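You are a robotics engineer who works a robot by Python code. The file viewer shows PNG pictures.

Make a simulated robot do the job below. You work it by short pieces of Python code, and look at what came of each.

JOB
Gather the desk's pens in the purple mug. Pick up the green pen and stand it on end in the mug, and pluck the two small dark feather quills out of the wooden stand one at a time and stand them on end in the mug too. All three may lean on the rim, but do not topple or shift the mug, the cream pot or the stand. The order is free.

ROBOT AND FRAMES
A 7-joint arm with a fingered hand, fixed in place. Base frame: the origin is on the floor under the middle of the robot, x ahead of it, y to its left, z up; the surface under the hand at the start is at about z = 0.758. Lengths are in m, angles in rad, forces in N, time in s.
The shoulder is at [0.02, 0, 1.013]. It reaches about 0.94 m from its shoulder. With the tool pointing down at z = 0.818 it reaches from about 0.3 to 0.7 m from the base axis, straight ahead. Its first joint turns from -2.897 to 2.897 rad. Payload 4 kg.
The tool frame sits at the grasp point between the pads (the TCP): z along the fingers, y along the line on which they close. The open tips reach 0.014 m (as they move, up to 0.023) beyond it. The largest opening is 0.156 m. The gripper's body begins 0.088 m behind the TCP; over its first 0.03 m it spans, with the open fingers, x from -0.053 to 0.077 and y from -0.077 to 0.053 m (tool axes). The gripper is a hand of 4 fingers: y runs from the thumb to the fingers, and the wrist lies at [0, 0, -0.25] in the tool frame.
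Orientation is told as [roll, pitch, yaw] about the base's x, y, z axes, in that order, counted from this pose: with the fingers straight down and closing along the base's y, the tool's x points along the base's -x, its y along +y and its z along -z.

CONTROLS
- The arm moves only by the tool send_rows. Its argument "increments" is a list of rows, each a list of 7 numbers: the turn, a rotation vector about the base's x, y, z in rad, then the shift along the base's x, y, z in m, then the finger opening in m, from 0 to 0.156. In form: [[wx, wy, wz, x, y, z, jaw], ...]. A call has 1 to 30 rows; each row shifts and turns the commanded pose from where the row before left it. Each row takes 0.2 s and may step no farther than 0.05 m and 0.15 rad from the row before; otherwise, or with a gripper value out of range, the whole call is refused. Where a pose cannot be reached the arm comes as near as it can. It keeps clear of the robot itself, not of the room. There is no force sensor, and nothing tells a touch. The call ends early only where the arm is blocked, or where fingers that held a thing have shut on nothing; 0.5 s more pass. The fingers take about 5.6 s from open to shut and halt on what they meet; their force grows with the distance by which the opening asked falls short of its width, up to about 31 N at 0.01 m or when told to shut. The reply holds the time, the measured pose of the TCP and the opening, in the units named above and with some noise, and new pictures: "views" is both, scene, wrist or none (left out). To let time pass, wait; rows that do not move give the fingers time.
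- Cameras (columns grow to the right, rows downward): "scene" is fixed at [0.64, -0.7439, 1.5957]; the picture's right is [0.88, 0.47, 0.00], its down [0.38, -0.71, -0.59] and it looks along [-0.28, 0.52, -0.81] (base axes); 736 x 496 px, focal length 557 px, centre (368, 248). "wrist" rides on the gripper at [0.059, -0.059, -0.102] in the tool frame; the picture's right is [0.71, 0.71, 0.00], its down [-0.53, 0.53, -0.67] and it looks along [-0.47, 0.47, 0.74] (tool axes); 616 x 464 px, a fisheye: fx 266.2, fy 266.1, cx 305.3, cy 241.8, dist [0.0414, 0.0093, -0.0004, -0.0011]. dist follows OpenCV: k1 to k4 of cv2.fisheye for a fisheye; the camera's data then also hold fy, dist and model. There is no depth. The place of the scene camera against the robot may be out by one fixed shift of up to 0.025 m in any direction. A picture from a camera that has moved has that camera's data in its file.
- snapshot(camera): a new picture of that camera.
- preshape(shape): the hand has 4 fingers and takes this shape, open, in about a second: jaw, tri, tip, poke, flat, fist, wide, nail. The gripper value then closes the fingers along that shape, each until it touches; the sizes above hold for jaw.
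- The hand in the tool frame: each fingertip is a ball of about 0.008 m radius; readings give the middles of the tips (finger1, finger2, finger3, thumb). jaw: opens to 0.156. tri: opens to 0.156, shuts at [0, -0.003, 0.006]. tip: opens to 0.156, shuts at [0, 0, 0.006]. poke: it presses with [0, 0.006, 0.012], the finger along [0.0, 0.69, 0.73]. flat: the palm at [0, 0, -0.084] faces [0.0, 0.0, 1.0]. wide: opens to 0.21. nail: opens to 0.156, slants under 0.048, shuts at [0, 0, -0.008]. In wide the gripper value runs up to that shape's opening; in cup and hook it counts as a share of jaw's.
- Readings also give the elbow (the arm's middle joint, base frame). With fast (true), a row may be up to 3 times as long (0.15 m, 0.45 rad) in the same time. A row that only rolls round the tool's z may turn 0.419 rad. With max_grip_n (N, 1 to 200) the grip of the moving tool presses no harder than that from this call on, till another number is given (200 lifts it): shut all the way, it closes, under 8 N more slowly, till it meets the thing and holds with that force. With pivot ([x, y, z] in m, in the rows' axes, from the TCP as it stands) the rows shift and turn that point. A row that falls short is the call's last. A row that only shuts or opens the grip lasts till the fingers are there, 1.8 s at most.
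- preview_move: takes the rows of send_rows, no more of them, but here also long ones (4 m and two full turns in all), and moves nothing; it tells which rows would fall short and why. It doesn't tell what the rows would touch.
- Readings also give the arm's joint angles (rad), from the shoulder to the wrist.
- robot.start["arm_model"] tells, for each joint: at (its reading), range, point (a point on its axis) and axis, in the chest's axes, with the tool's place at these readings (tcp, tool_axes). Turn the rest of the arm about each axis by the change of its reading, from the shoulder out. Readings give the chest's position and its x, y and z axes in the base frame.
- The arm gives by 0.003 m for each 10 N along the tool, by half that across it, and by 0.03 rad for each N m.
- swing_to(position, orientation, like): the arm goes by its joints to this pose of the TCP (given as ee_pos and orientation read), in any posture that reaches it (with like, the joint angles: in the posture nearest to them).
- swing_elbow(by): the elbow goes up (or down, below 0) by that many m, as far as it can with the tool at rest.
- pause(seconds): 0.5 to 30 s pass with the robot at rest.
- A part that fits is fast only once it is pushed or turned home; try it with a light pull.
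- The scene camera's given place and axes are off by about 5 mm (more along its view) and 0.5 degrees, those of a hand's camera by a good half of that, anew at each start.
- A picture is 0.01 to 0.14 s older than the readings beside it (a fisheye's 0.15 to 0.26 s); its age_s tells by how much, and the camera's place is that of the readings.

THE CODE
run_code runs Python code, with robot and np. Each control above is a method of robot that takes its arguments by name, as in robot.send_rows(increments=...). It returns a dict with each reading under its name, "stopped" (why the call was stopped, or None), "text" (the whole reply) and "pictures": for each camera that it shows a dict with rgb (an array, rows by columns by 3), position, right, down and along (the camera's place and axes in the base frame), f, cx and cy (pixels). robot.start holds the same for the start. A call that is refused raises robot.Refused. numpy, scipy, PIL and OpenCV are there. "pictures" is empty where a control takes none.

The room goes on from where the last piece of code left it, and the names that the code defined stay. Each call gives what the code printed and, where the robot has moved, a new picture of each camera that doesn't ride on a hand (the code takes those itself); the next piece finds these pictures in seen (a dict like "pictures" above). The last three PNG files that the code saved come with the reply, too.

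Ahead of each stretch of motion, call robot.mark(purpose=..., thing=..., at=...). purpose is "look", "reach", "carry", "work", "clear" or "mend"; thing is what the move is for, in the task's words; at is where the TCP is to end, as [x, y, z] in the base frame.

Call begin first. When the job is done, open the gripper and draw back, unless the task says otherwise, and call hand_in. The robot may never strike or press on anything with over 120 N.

Request:
begin()

```text
The code runs in /workdir/runs/start0.
clock: 0.0
ee_pos: [0.4687, -0.1168, 1.0994]
orientation: [0.001, -0.002, -0.002]
finger_gap: 0.1558
shape: jaw
fingertips: [[0.0861, 0.0002, 0.0057], [-0.0001, 0.0863, 0.0057], [-0.0861, 0.0001, 0.0061], [-0.0003, -0.0863, 0.0064]]
joint angles: [-0.747, 0.675, -1.609, 1.415, -2.459, -1.716, 0.815]
elbow: [0.1944, 0.1106, 1.2693]
chest position: [-0.0003, 0.0005, 1.0134]
chest axes: [[1.0, -0.0002, 0.0], [0.0002, 1.0, 0.0], [0.0, 0.0, 1.0]]
at 0 s; pictures: scene
```

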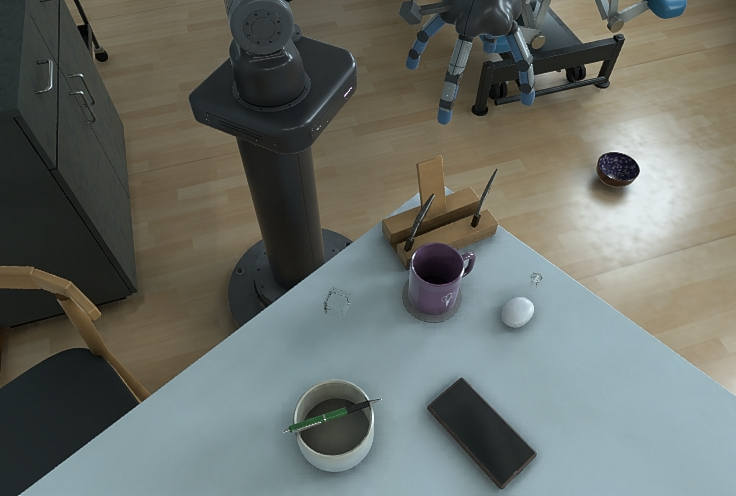

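```python
import pprint
from PIL import Image
import cv2
pprint.pprint({k:v for k,v in robot.start.items() if k not in('pictures',)})
s=robot.snapshot(camera='scene'); w=robot.snapshot(camera='wrist')
S0=s['pictures']['scene']; W0=w['pictures']['wrist']
for p in (S0,W0): print({k:v for k,v in p.items() if k!='rgb'})
Image.fromarray(W0['rgb']).resize((1232,928),Image.LANCZOS).save('w.png')
Image.fromarray(S0['rgb']).crop((360,130,560,340)).resize((1200,1260),Image.BICUBIC).save('s1.png')
Image.fromarray(S0['rgb']).crop((260,360,410,490)).resize((1200,1040),Image.BICUBIC).save('s2.png')
```

```text
{'arm_model': {'at': [-0.74787,
                      0.67474,
                      -1.60954,
                      1.41529,
                      -2.45865,
                      -1.71548,
                      0.81542],
               'axis': [[0.0, 0.0, -1.0],
                        [-0.6801, 0.7332, 0.0],
                        [0.458, 0.4248, 0.7809],
                        [0.5985, 0.5022, -0.6242],
                        [0.7203, -0.6783, 0.1449],
                        [-0.6855, -0.728, -0.0003],
                        [0.0007, -0.0003, -1.0]],
               'point': [[0.02, 0.0, -0.1647],
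                         [0.02, 0.0, 0.0],
                         [0.0647, 0.0415, 0.0763],
                         [0.1937, 0.1103, 0.2552],
                         [0.2907, 0.0512, 0.3007],
                         [0.4692, -0.1169, 0.3366],
                         [0.4692, -0.1169, 0.2666]],
               'range': [[-2.86234, 2.86234],
                         [-1.46608, 2.05949],
                         [-2.56563, 2.56563],
                         [0.03491, 2.56563],
                         [-2.86234, 2.86234],
                         [-2.00713, 0.95993],
                         [-3.00197, 3.00197]],
               'slides': [False, False, False, False, False, False, False],
               'tcp': [0.4693, -0.1169, 0.0863],
               'tool_axes': [[-1.0, 0.0, -0.0007],
                             [0.0, 1.0, -0.0003],
                             [0.0007, -0.0003, -1.0]]},
 'chest axes': [[1.0, -0.0002, 0.0], [0.0002, 1.0, 0.0], [0.0, 0.0, 1.0]],
 'chest position': [-0.0003, 0.0005, 1.0134],
 'clock': 0.0,
 'ee_pos': [0.4687, -0.1168, 1.0994],
 'elbow': [0.1944, 0.1106, 1.2693],
 'finger_gap': 0.1558,
 'fingertips': [[0.0861, 0.0002, 0.0057],
                [-0.0001, 0.0863, 0.0057],
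                [-0.0861, 0.0001, 0.0061],
                [-0.0003, -0.0863, 0.0064]],
 'joint angles': [-0.747, 0.675, -1.609, 1.415, -2.459, -1.716, 0.815],
 'orientation': [0.001, -0.002, -0.002],
 'shape': 'jaw',
 'stopped': None,
 'text': 'clock: 0.0\n'
         'ee_pos: [0.4687, -0.1168, 1.0994]\n'
         'orientation: [0.001, -0.002, -0.002]\n'
         'finger_gap: 0.1558\n'
         'shape: jaw\n'
         'fingertips: [[0.0861, 0.0002, 0.0057], [-0.0001, 0.0863, 0.0057], '
         '[-0.0861, 0.0001, 0.0061], [-0.0003, -0.0863, 0.0064]]\n'
         'joint angles: [-0.747, 0.675, -1.609, 1.415, -2.459, -1.716, 0.815]\n'
         'elbow: [0.1944, 0.1106, 1.2693]\n'
         'chest position: [-0.0003, 0.0005, 1.0134]\n'
         'chest axes: [[1.0, -0.0002, 0.0], [0.0002, 1.0, 0.0], [0.0, 0.0, '
         '1.0]]'}
{'position': array([ 0.64  , -0.7439,  1.5957]), 'right': array([0.8845, 0.4665, 0.    ]), 'down': array([ 0.3762, -0.7133, -0.5914]), 'along': array([-0.2759,  0.5231, -0.8064]), 'f': 556.7, 'cx': 368.0, 'cy': 248.0, 'age_s': 0.103}
{'position': array([ 0.4116, -0.1769,  1.2011]), 'right': array([-0.7081,  0.7062, -0.0009]), 'down': array([0.5247, 0.527 , 0.6686]), 'along': array([ 0.4726,  0.4728, -0.7437]), 'f': 266.2, 'cx': 305.3, 'cy': 241.8, 'fy': 266.1, 'dist': array([ 0.0414,  0.0093, -0.0004, -0.0011]), 'model': 'fisheye', 'age_s': 0.195}
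at 0 s; pictures: w.png, s1.png, s2.png
```

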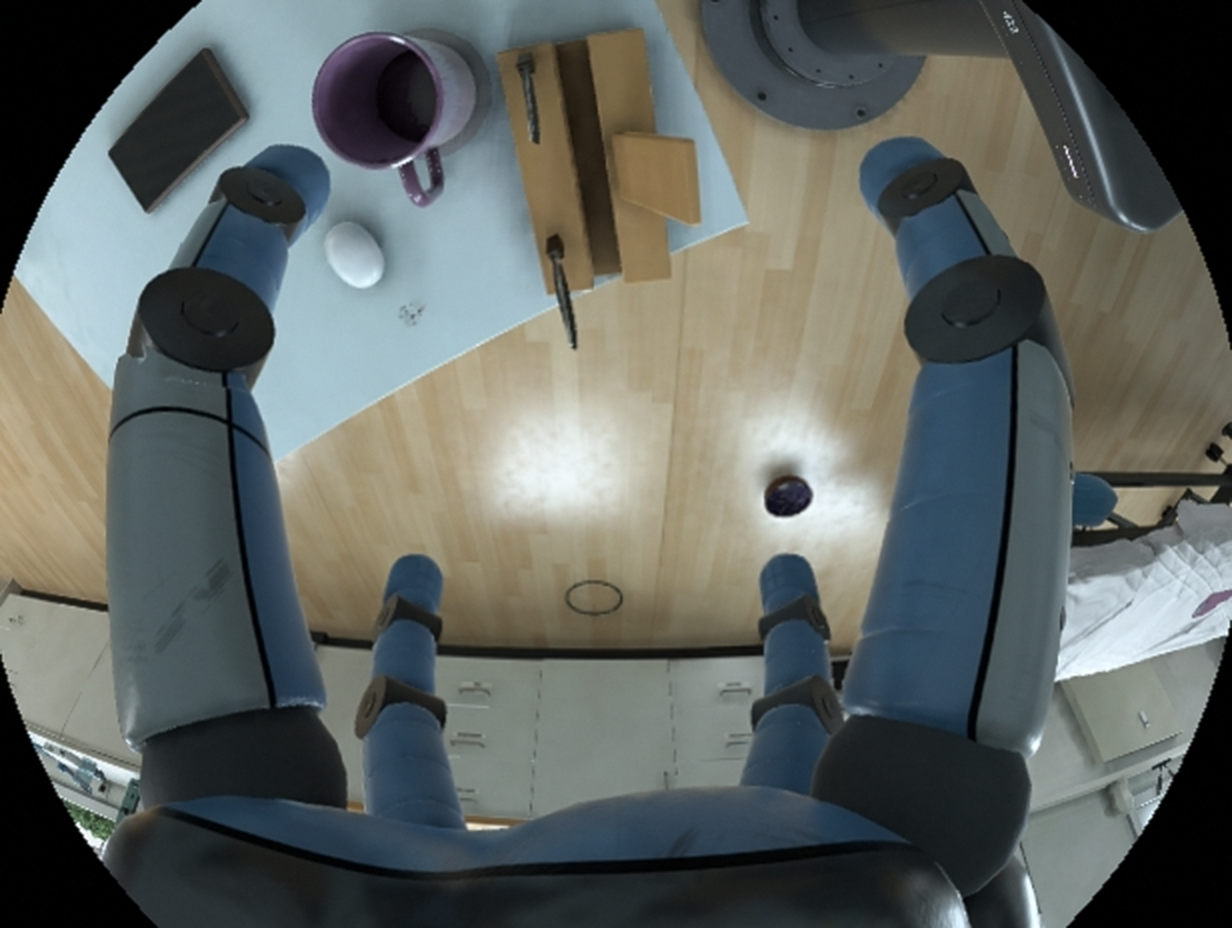

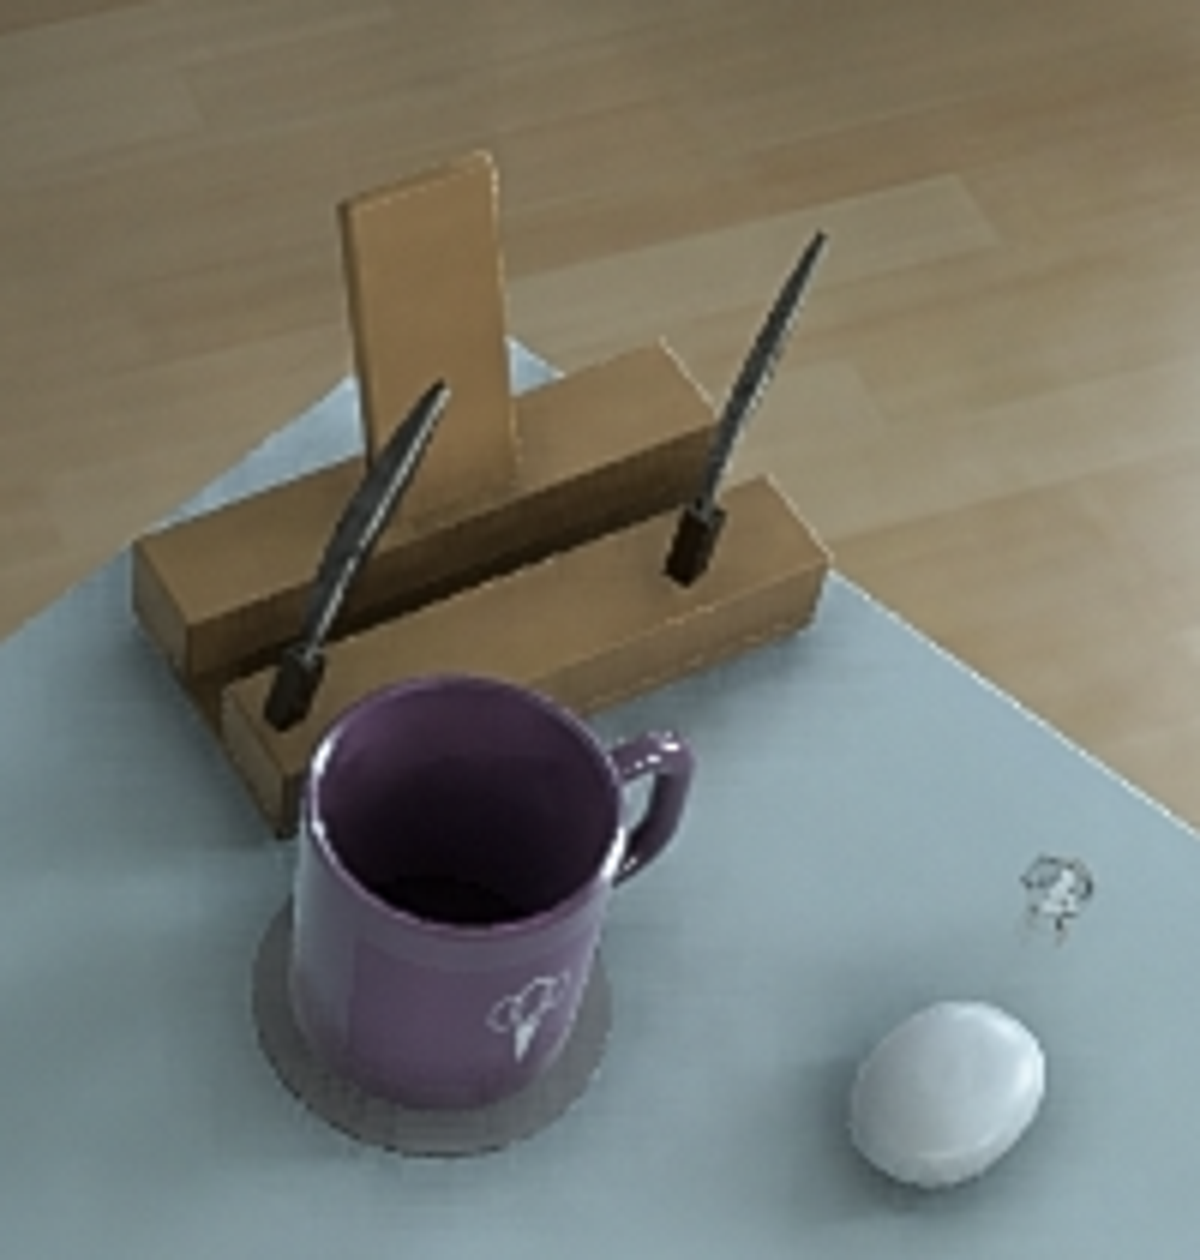

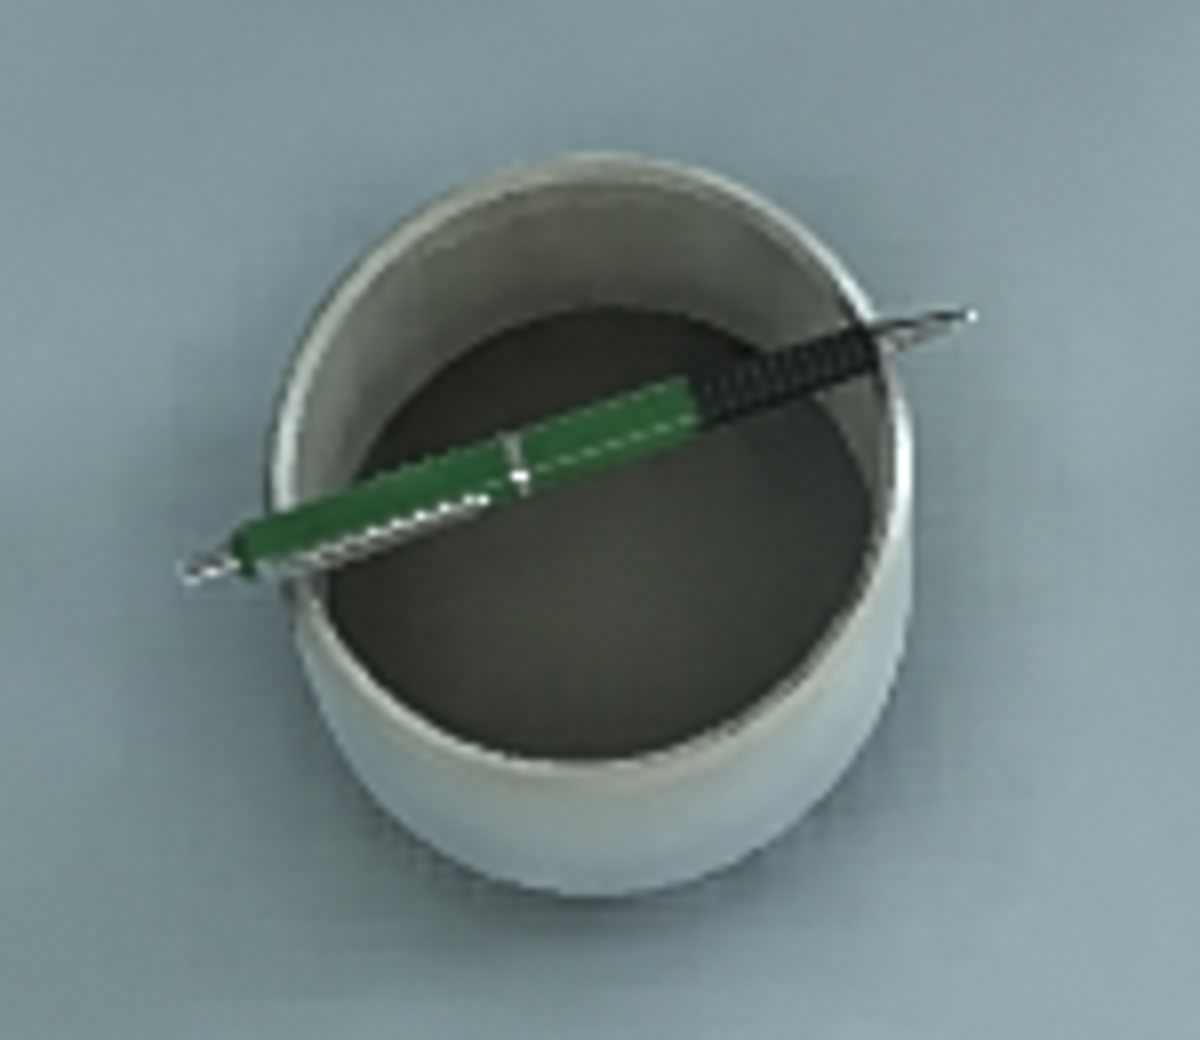

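```python
from scipy.spatial.transform import Rotation as Rot
from scipy.optimize import least_squares
from PIL import ImageDraw
def camR(p): 
    M=np.array([p['right'],p['down'],p['along']]).T
    u,_,vt=np.linalg.svd(M); return u@vt
def proj(p,X):
    X=np.atleast_2d(np.array(X,float)); c=(X-p['position'])@camR(p)
    if p.get('model')=='fisheye':
        r=np.hypot(c[:,0],c[:,1]); th=np.arctan2(r,c[:,2]); k=p['dist']
        td=th*(1+k[0]*th**2+k[1]*th**4+k[2]*th**6+k[3]*th**8)
        o=np.c_[p['cx']+p['f']*td*c[:,0]/np.maximum(r,1e-9),p['cy']+p['fy']*td*c[:,1]/np.maximum(r,1e-9)]
    else: o=np.c_[p['cx']+p['f']*c[:,0]/c[:,2],p['cy']+p['f']*c[:,1]/c[:,2]]
    return o
def ray(p,uv):
    u,v=uv
    if p.get('model')=='fisheye':
        x=(u-p['cx'])/p['f'];y=(v-p['cy'])/p['fy'];td=np.hypot(x,y);th=td;k=p['dist']
        for _ in range(30): th=td/(1+k[0]*th**2+k[1]*th**4+k[2]*th**6+k[3]*th**8)
        d=np.array([np.sin(th)*x/td,np.sin(th)*y/td,np.cos(th)])
    else: d=np.array([(u-p['cx'])/p['f'],(v-p['cy'])/p['f'],1]);d/=np.linalg.norm(d)
    return np.array(p['position'],float),camR(p)@d
def onz(p,uv,z):
    o,d=ray(p,uv);return o+d*(z-o[2])/d[2]
def tri(*obs):
    A=np.zeros((3,3));b=np.zeros(3);rs=[ray(p,uv) for p,uv in obs]
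    for o,d in rs: M=np.eye(3)-np.outer(d,d);A+=M;b+=M@o
    X=np.linalg.solve(A,b)
    return X,[round(float(np.linalg.norm(np.cross(X-o,d))),4) for o,d in rs]
def avg(cam,n=6):
    ps=[robot.snapshot(camera=cam)['pictures'][cam] for _ in range(n)]
    p=dict(ps[-1]); p['rgb']=np.mean([q['rgb'].astype(float) for q in ps],0).round().astype(np.uint8)
    for k in('position','right','down','along'): p[k]=np.mean([q[k] for q in ps],0)
    return p
def zoom(p,box,fn,sc=None,pts=None,lines=None,gam=1.0,step=10):
    x0,y0,x1,y1=box
    sc=sc or max(1,int(1300/max(x1-x0,y1-y0)))
    a=(255*(p['rgb']/255.)**gam).astype(np.uint8)
    im=Image.fromarray(a).crop(box).resize(((x1-x0)*sc,(y1-y0)*sc),Image.BICUBIC)
    d=ImageDraw.Draw(im)
    T=lambda u,v:((u-x0+.5)*sc,(v-y0+.5)*sc)
    for u in range(-(-x0//step)*step,x1,step):
        X,_=T(u,0); d.line([X,0,X,8],fill='yellow'); d.text((X+2,8),str(u),fill='yellow')
        for v in range(-(-y0//step)*step,y1,step):
            _,Y=T(0,v); d.ellipse([X-1,Y-1,X+1,Y+1],fill='yellow')
    for v in range(-(-y0//step)*step,y1,step):
        _,Y=T(0,v); d.line([0,Y,8,Y],fill='yellow'); d.text((10,Y-5),str(v),fill='yellow')
    if pts is not None:
        for u,v in pts:
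            X,Y=T(u,v); d.ellipse([X-3,Y-3,X+3,Y+3],outline='red')
    for L in (lines or []): d.line([T(*q) for q in L],fill='red')
    im.save(fn)
np.set_printoptions(precision=4,suppress=True)
S0=avg('scene');W0=avg('wrist')
zoom(W0,(230,5,380,185),'a.png',gam=.8)
zoom(S0,(375,145,510,275),'b.png',gam=.8)
zoom(W0,(145,0,255,115),'c.png',gam=.8)
print(robot.snapshot(camera='scene')['clock'])
```

```text
Traceback (most recent call last):
  File "code2", line 59, in <module>
    print(robot.snapshot(camera='scene')['clock'])
          ~~~~~~~~~~~~~~~~~~~~~~~~~~~~~~^^^^^^^^^
KeyError: 'clock'
at 0 s; pictures: a.png, b.png, c.png
```

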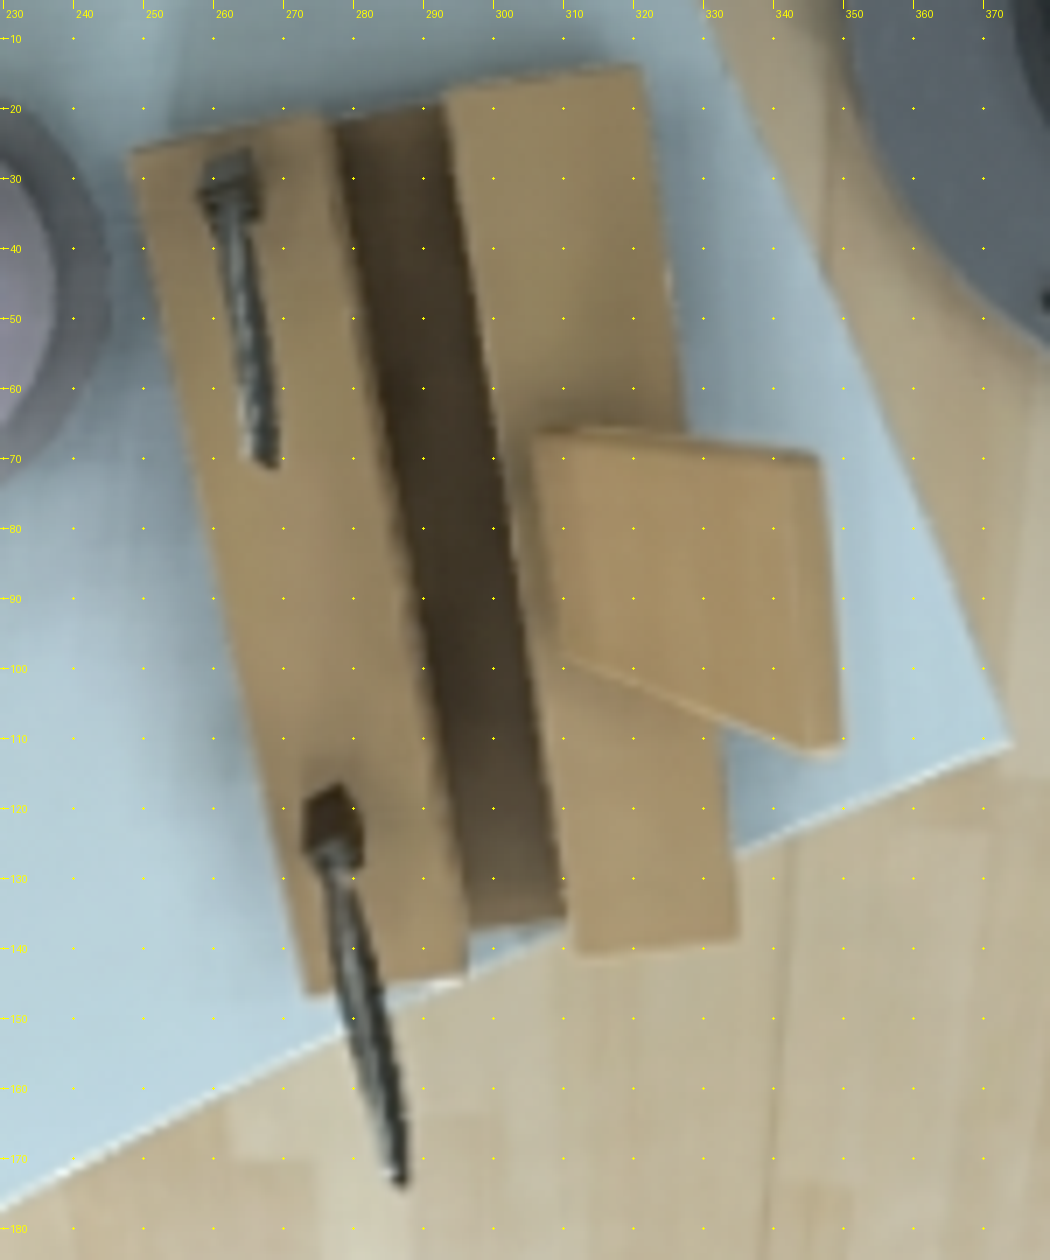

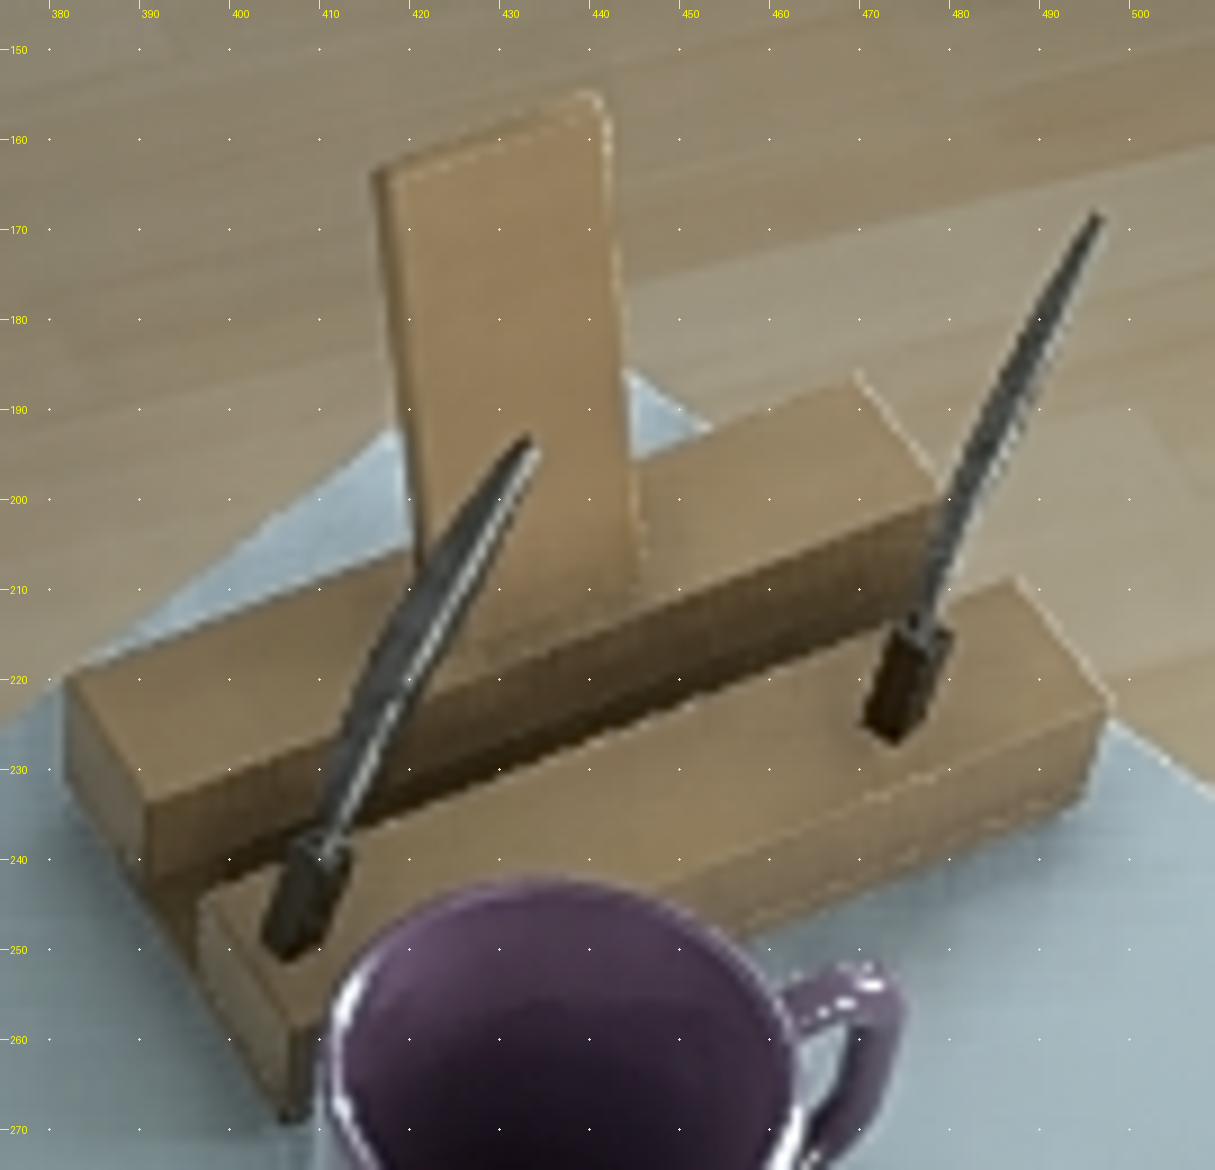

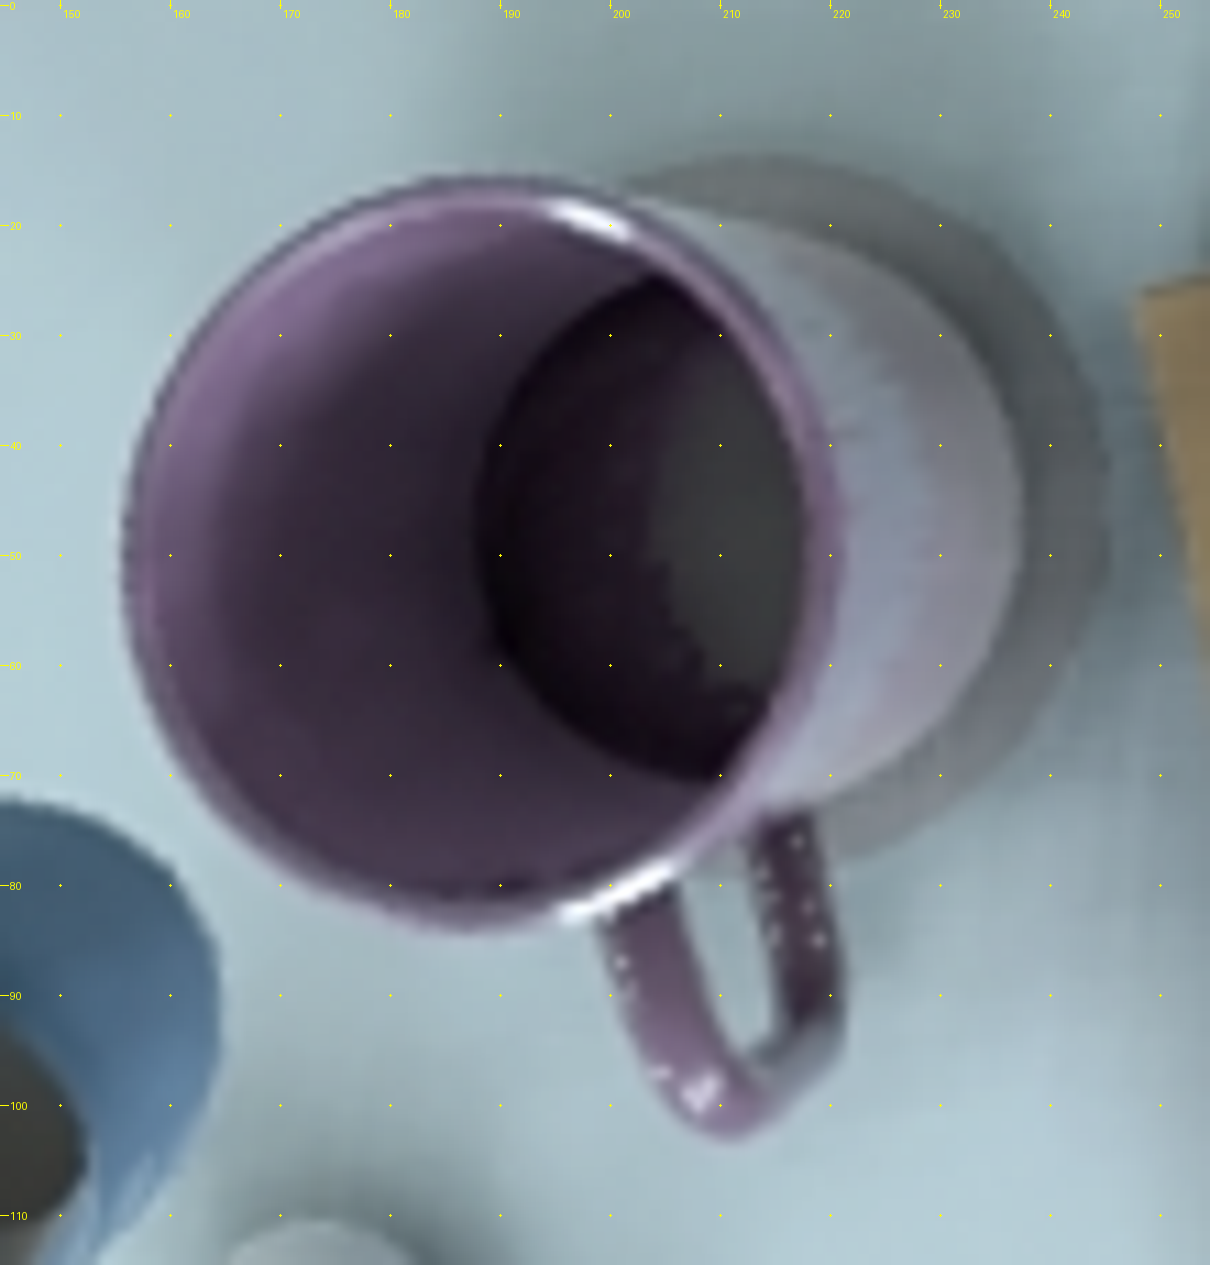

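```python
C={'Atip':((433.1,192.9),(267.6,71.2)),'Asock':((410.4,238.9),(262.4,33.5)),'Btip':((496.4,168.2),(286.8,174.2)),'Bsock':((477.1,214.7),(277.4,126.2)),
'fRF':((498.2,222.6),(273.5,146.9)),'fRB':((487.3,208.7),(296.2,143.8)),'bRB':((469.7,185.8),(335.1,138.5)),'bLB':((381.7,220.1),(320.6,13.8)),
'bLF':((390.9,233.9),(292.8,17.8)),'fLF':((406.9,258.9),(248.1,26.4)),'pL':((416.3,163.5),(346,70)),'pR':((440.5,154.6),(349.5,111.3))}
for k,(a,b) in C.items(): print(k,*tri((S0,a),(W0,b)))
R0=np.diag([-1.,1,-1])
def Rof(o): return Rot.from_euler('xyz',o).as_matrix()@R0
st=robot.start
tips=np.array(st['ee_pos'])+np.array(st['fingertips'])@Rof(st['orientation']).T
print(tips,proj(S0,tips),proj(W0,tips))
zoom(S0,(395,20,545,135),'a.png',pts=proj(S0,tips))
zoom(W0,(100,50,500,330),'b.png',pts=proj(W0,tips),step=20)
zoom(S0,(395,230,545,340),'c.png')
```

```text
Atip [ 0.4557 -0.1817  0.9456] [0.0024, 0.0024]
Asock [ 0.44   -0.219   0.8611] [0.0022, 0.0022]
Btip [ 0.5235 -0.0937  0.949 ] [0.0063, 0.0063]
Bsock [ 0.5165 -0.1249  0.8636] [0.0064, 0.0064]
fRF [ 0.5514 -0.1036  0.8381] [0.0068, 0.0068]
fRB [ 0.524  -0.0845  0.8408] [0.0064, 0.0064]
bRB [ 0.4777 -0.0548  0.8488] [0.0062, 0.0062]
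bLB [ 0.3743 -0.1895  0.8406] [0.0003, 0.0003]
bLF [ 0.4014 -0.2089  0.8398] [0.0008, 0.0008]
fLF [ 0.4464 -0.2417  0.8363] [0.0019, 0.0019]
pL [ 0.405  -0.1333  0.9435] [0.002, 0.002]
pR [ 0.4308 -0.1004  0.946 ] [0.0045, 0.0045]
[[ 0.3826 -0.1164  1.0935]
 [ 0.469  -0.0305  1.0938]
 [ 0.5548 -0.1169  1.0935]
 [ 0.4688 -0.2031  1.0929]] [[413.0398  76.7299]
 [490.4909  61.5373]
 [527.8149 113.86  ]
 [444.3655 132.363 ]] [[454.2135 111.9299]
 [396.0324 293.0549]
 [219.8788 292.2896]
 [165.7518 108.9999]]
at 0 s; pictures: a.png, b.png, c.png
```

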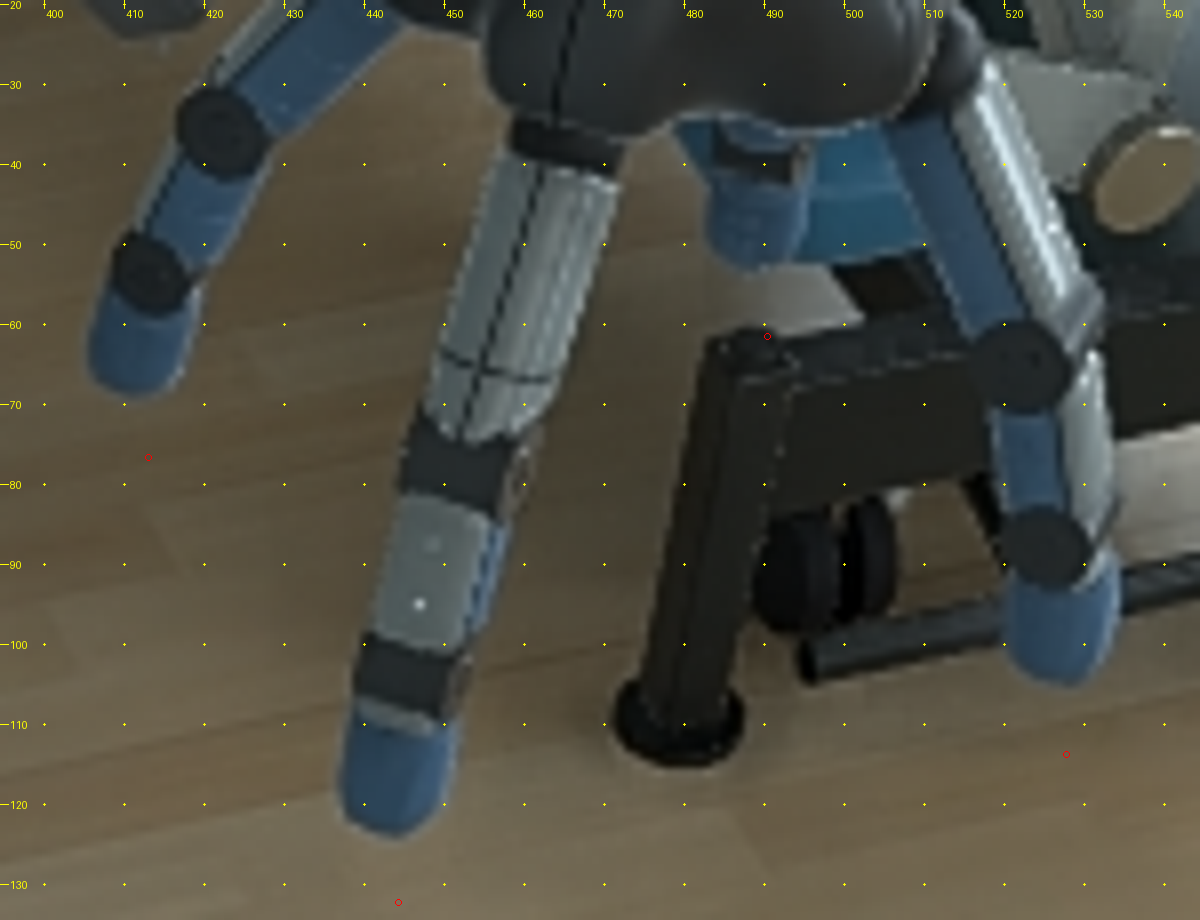

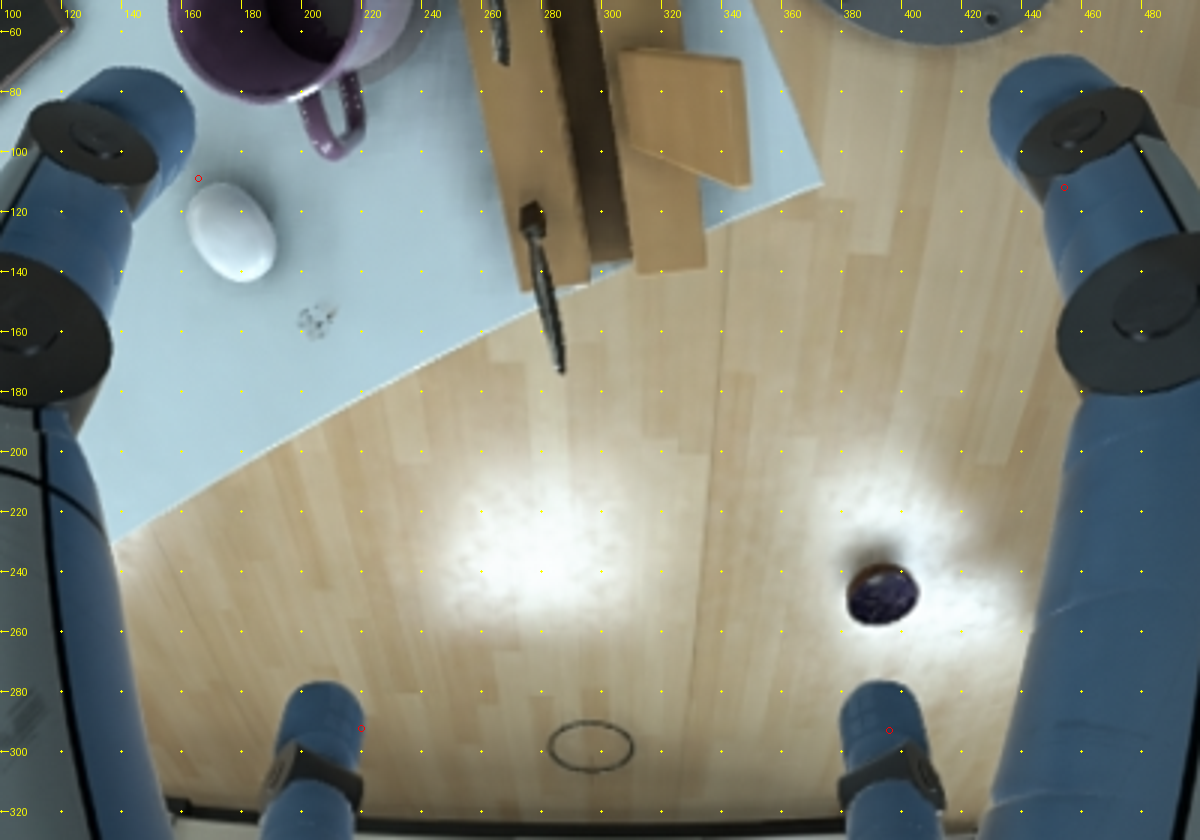

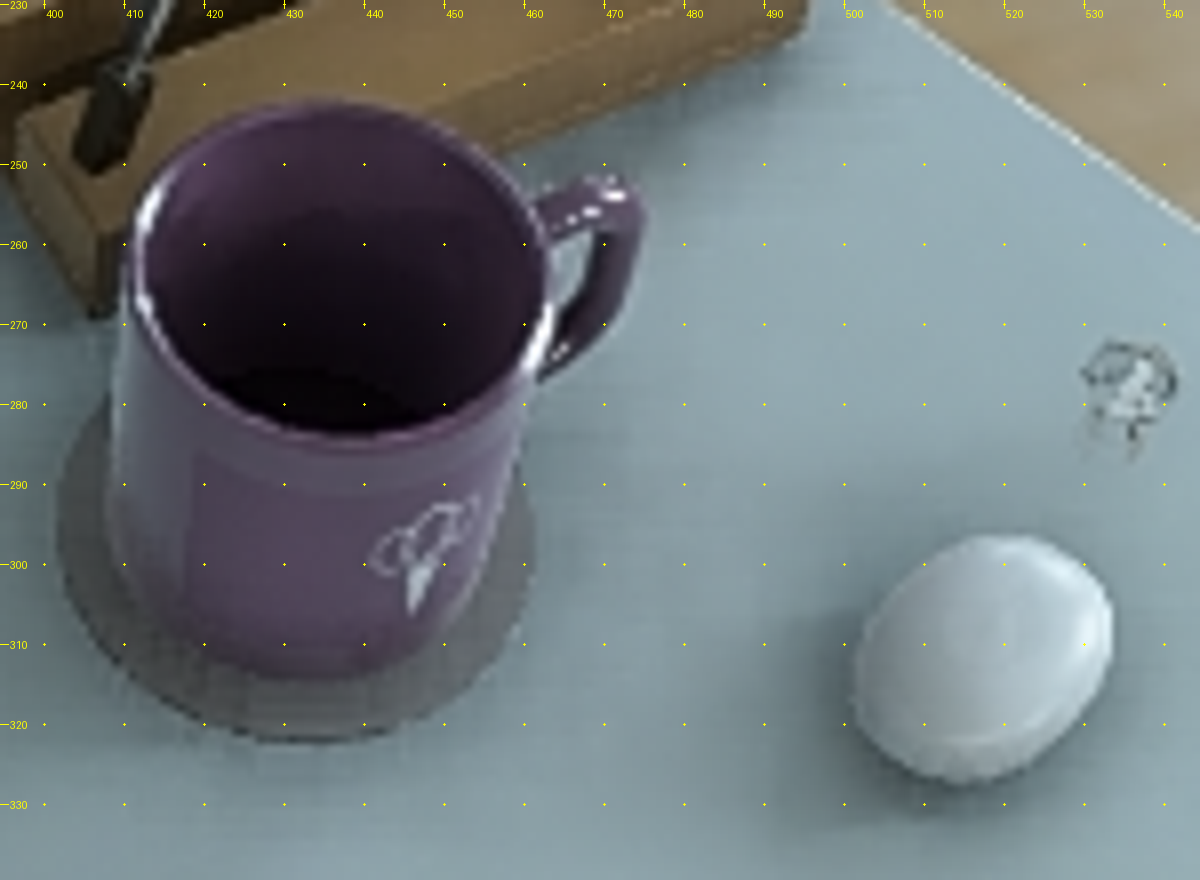

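```python
zoom(W0,(40,10,230,180),'a.png',gam=.8)
zoom(W0,(340,0,530,130),'b.png',gam=.7)
zoom(S0,(415,365,550,496),'c.png',gam=.8)
```

```text
at 0 s; pictures: a.png, b.png, c.png
```

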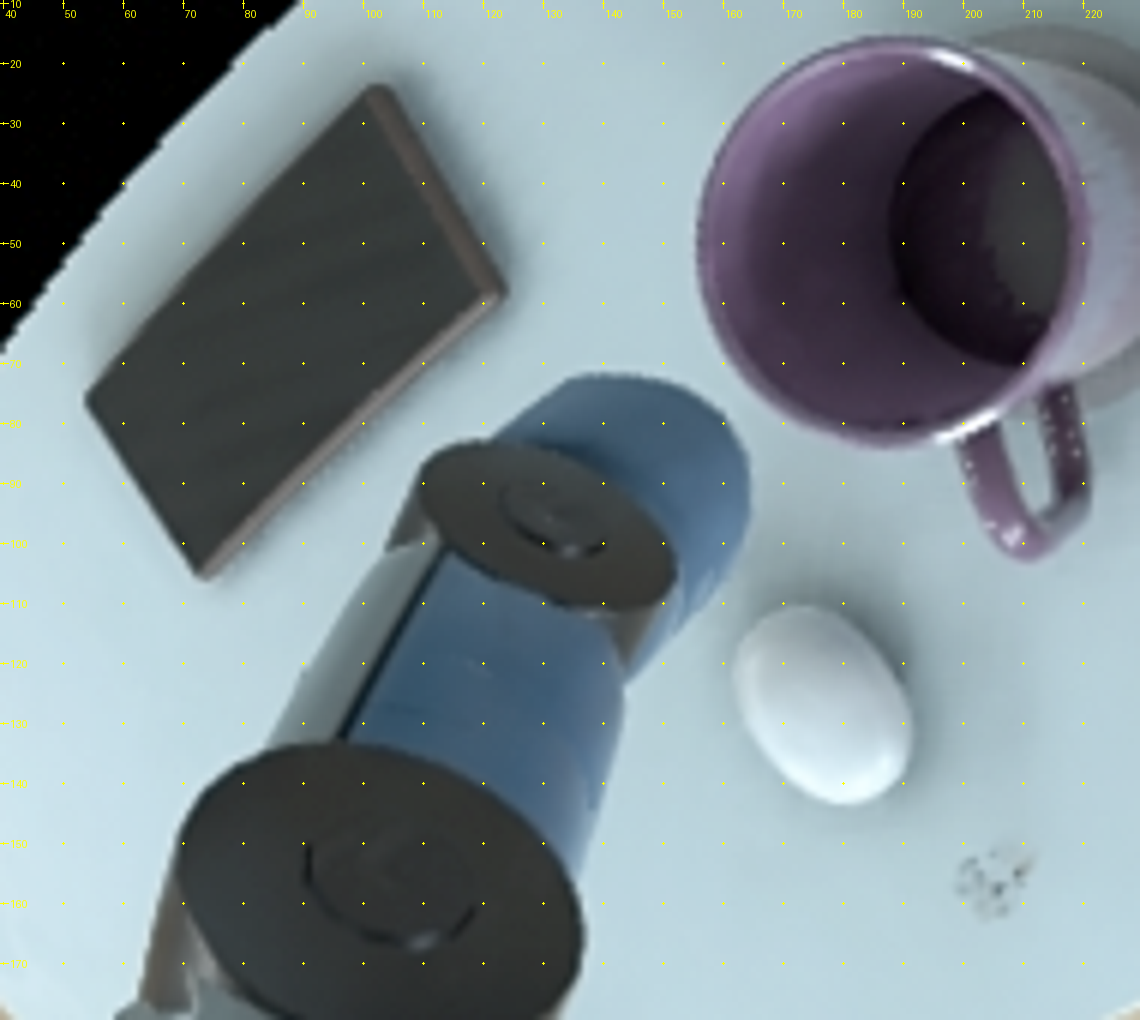

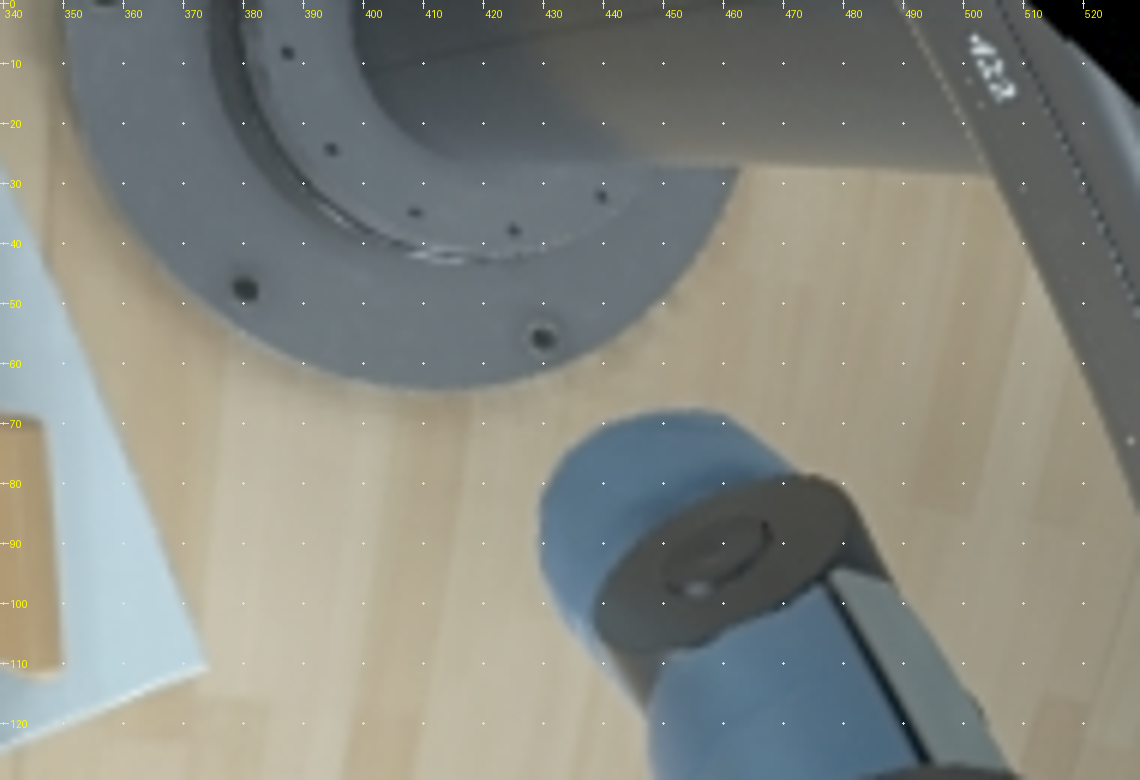

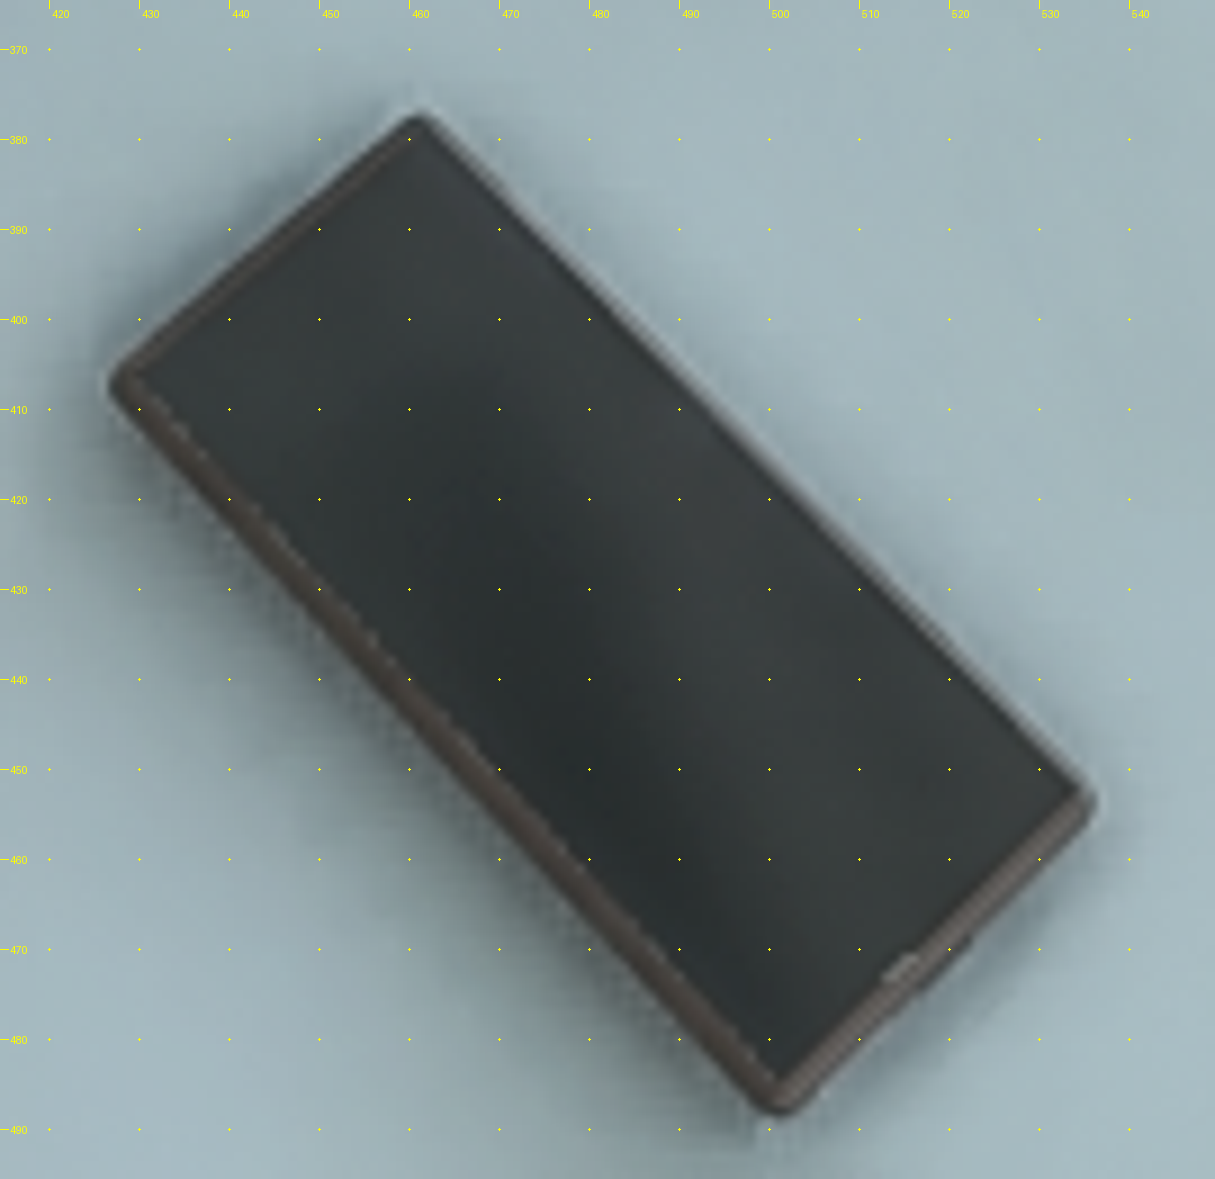

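```python
zoom(W0,(180,220,430,320),'a.png',gam=.8)
zoom(S0,(215,215,365,340),'b.png',gam=.55)
zoom(S0,(585,140,655,200),'c.png',gam=.8)
```

```text
at 0 s; pictures: a.png, b.png, c.png
```

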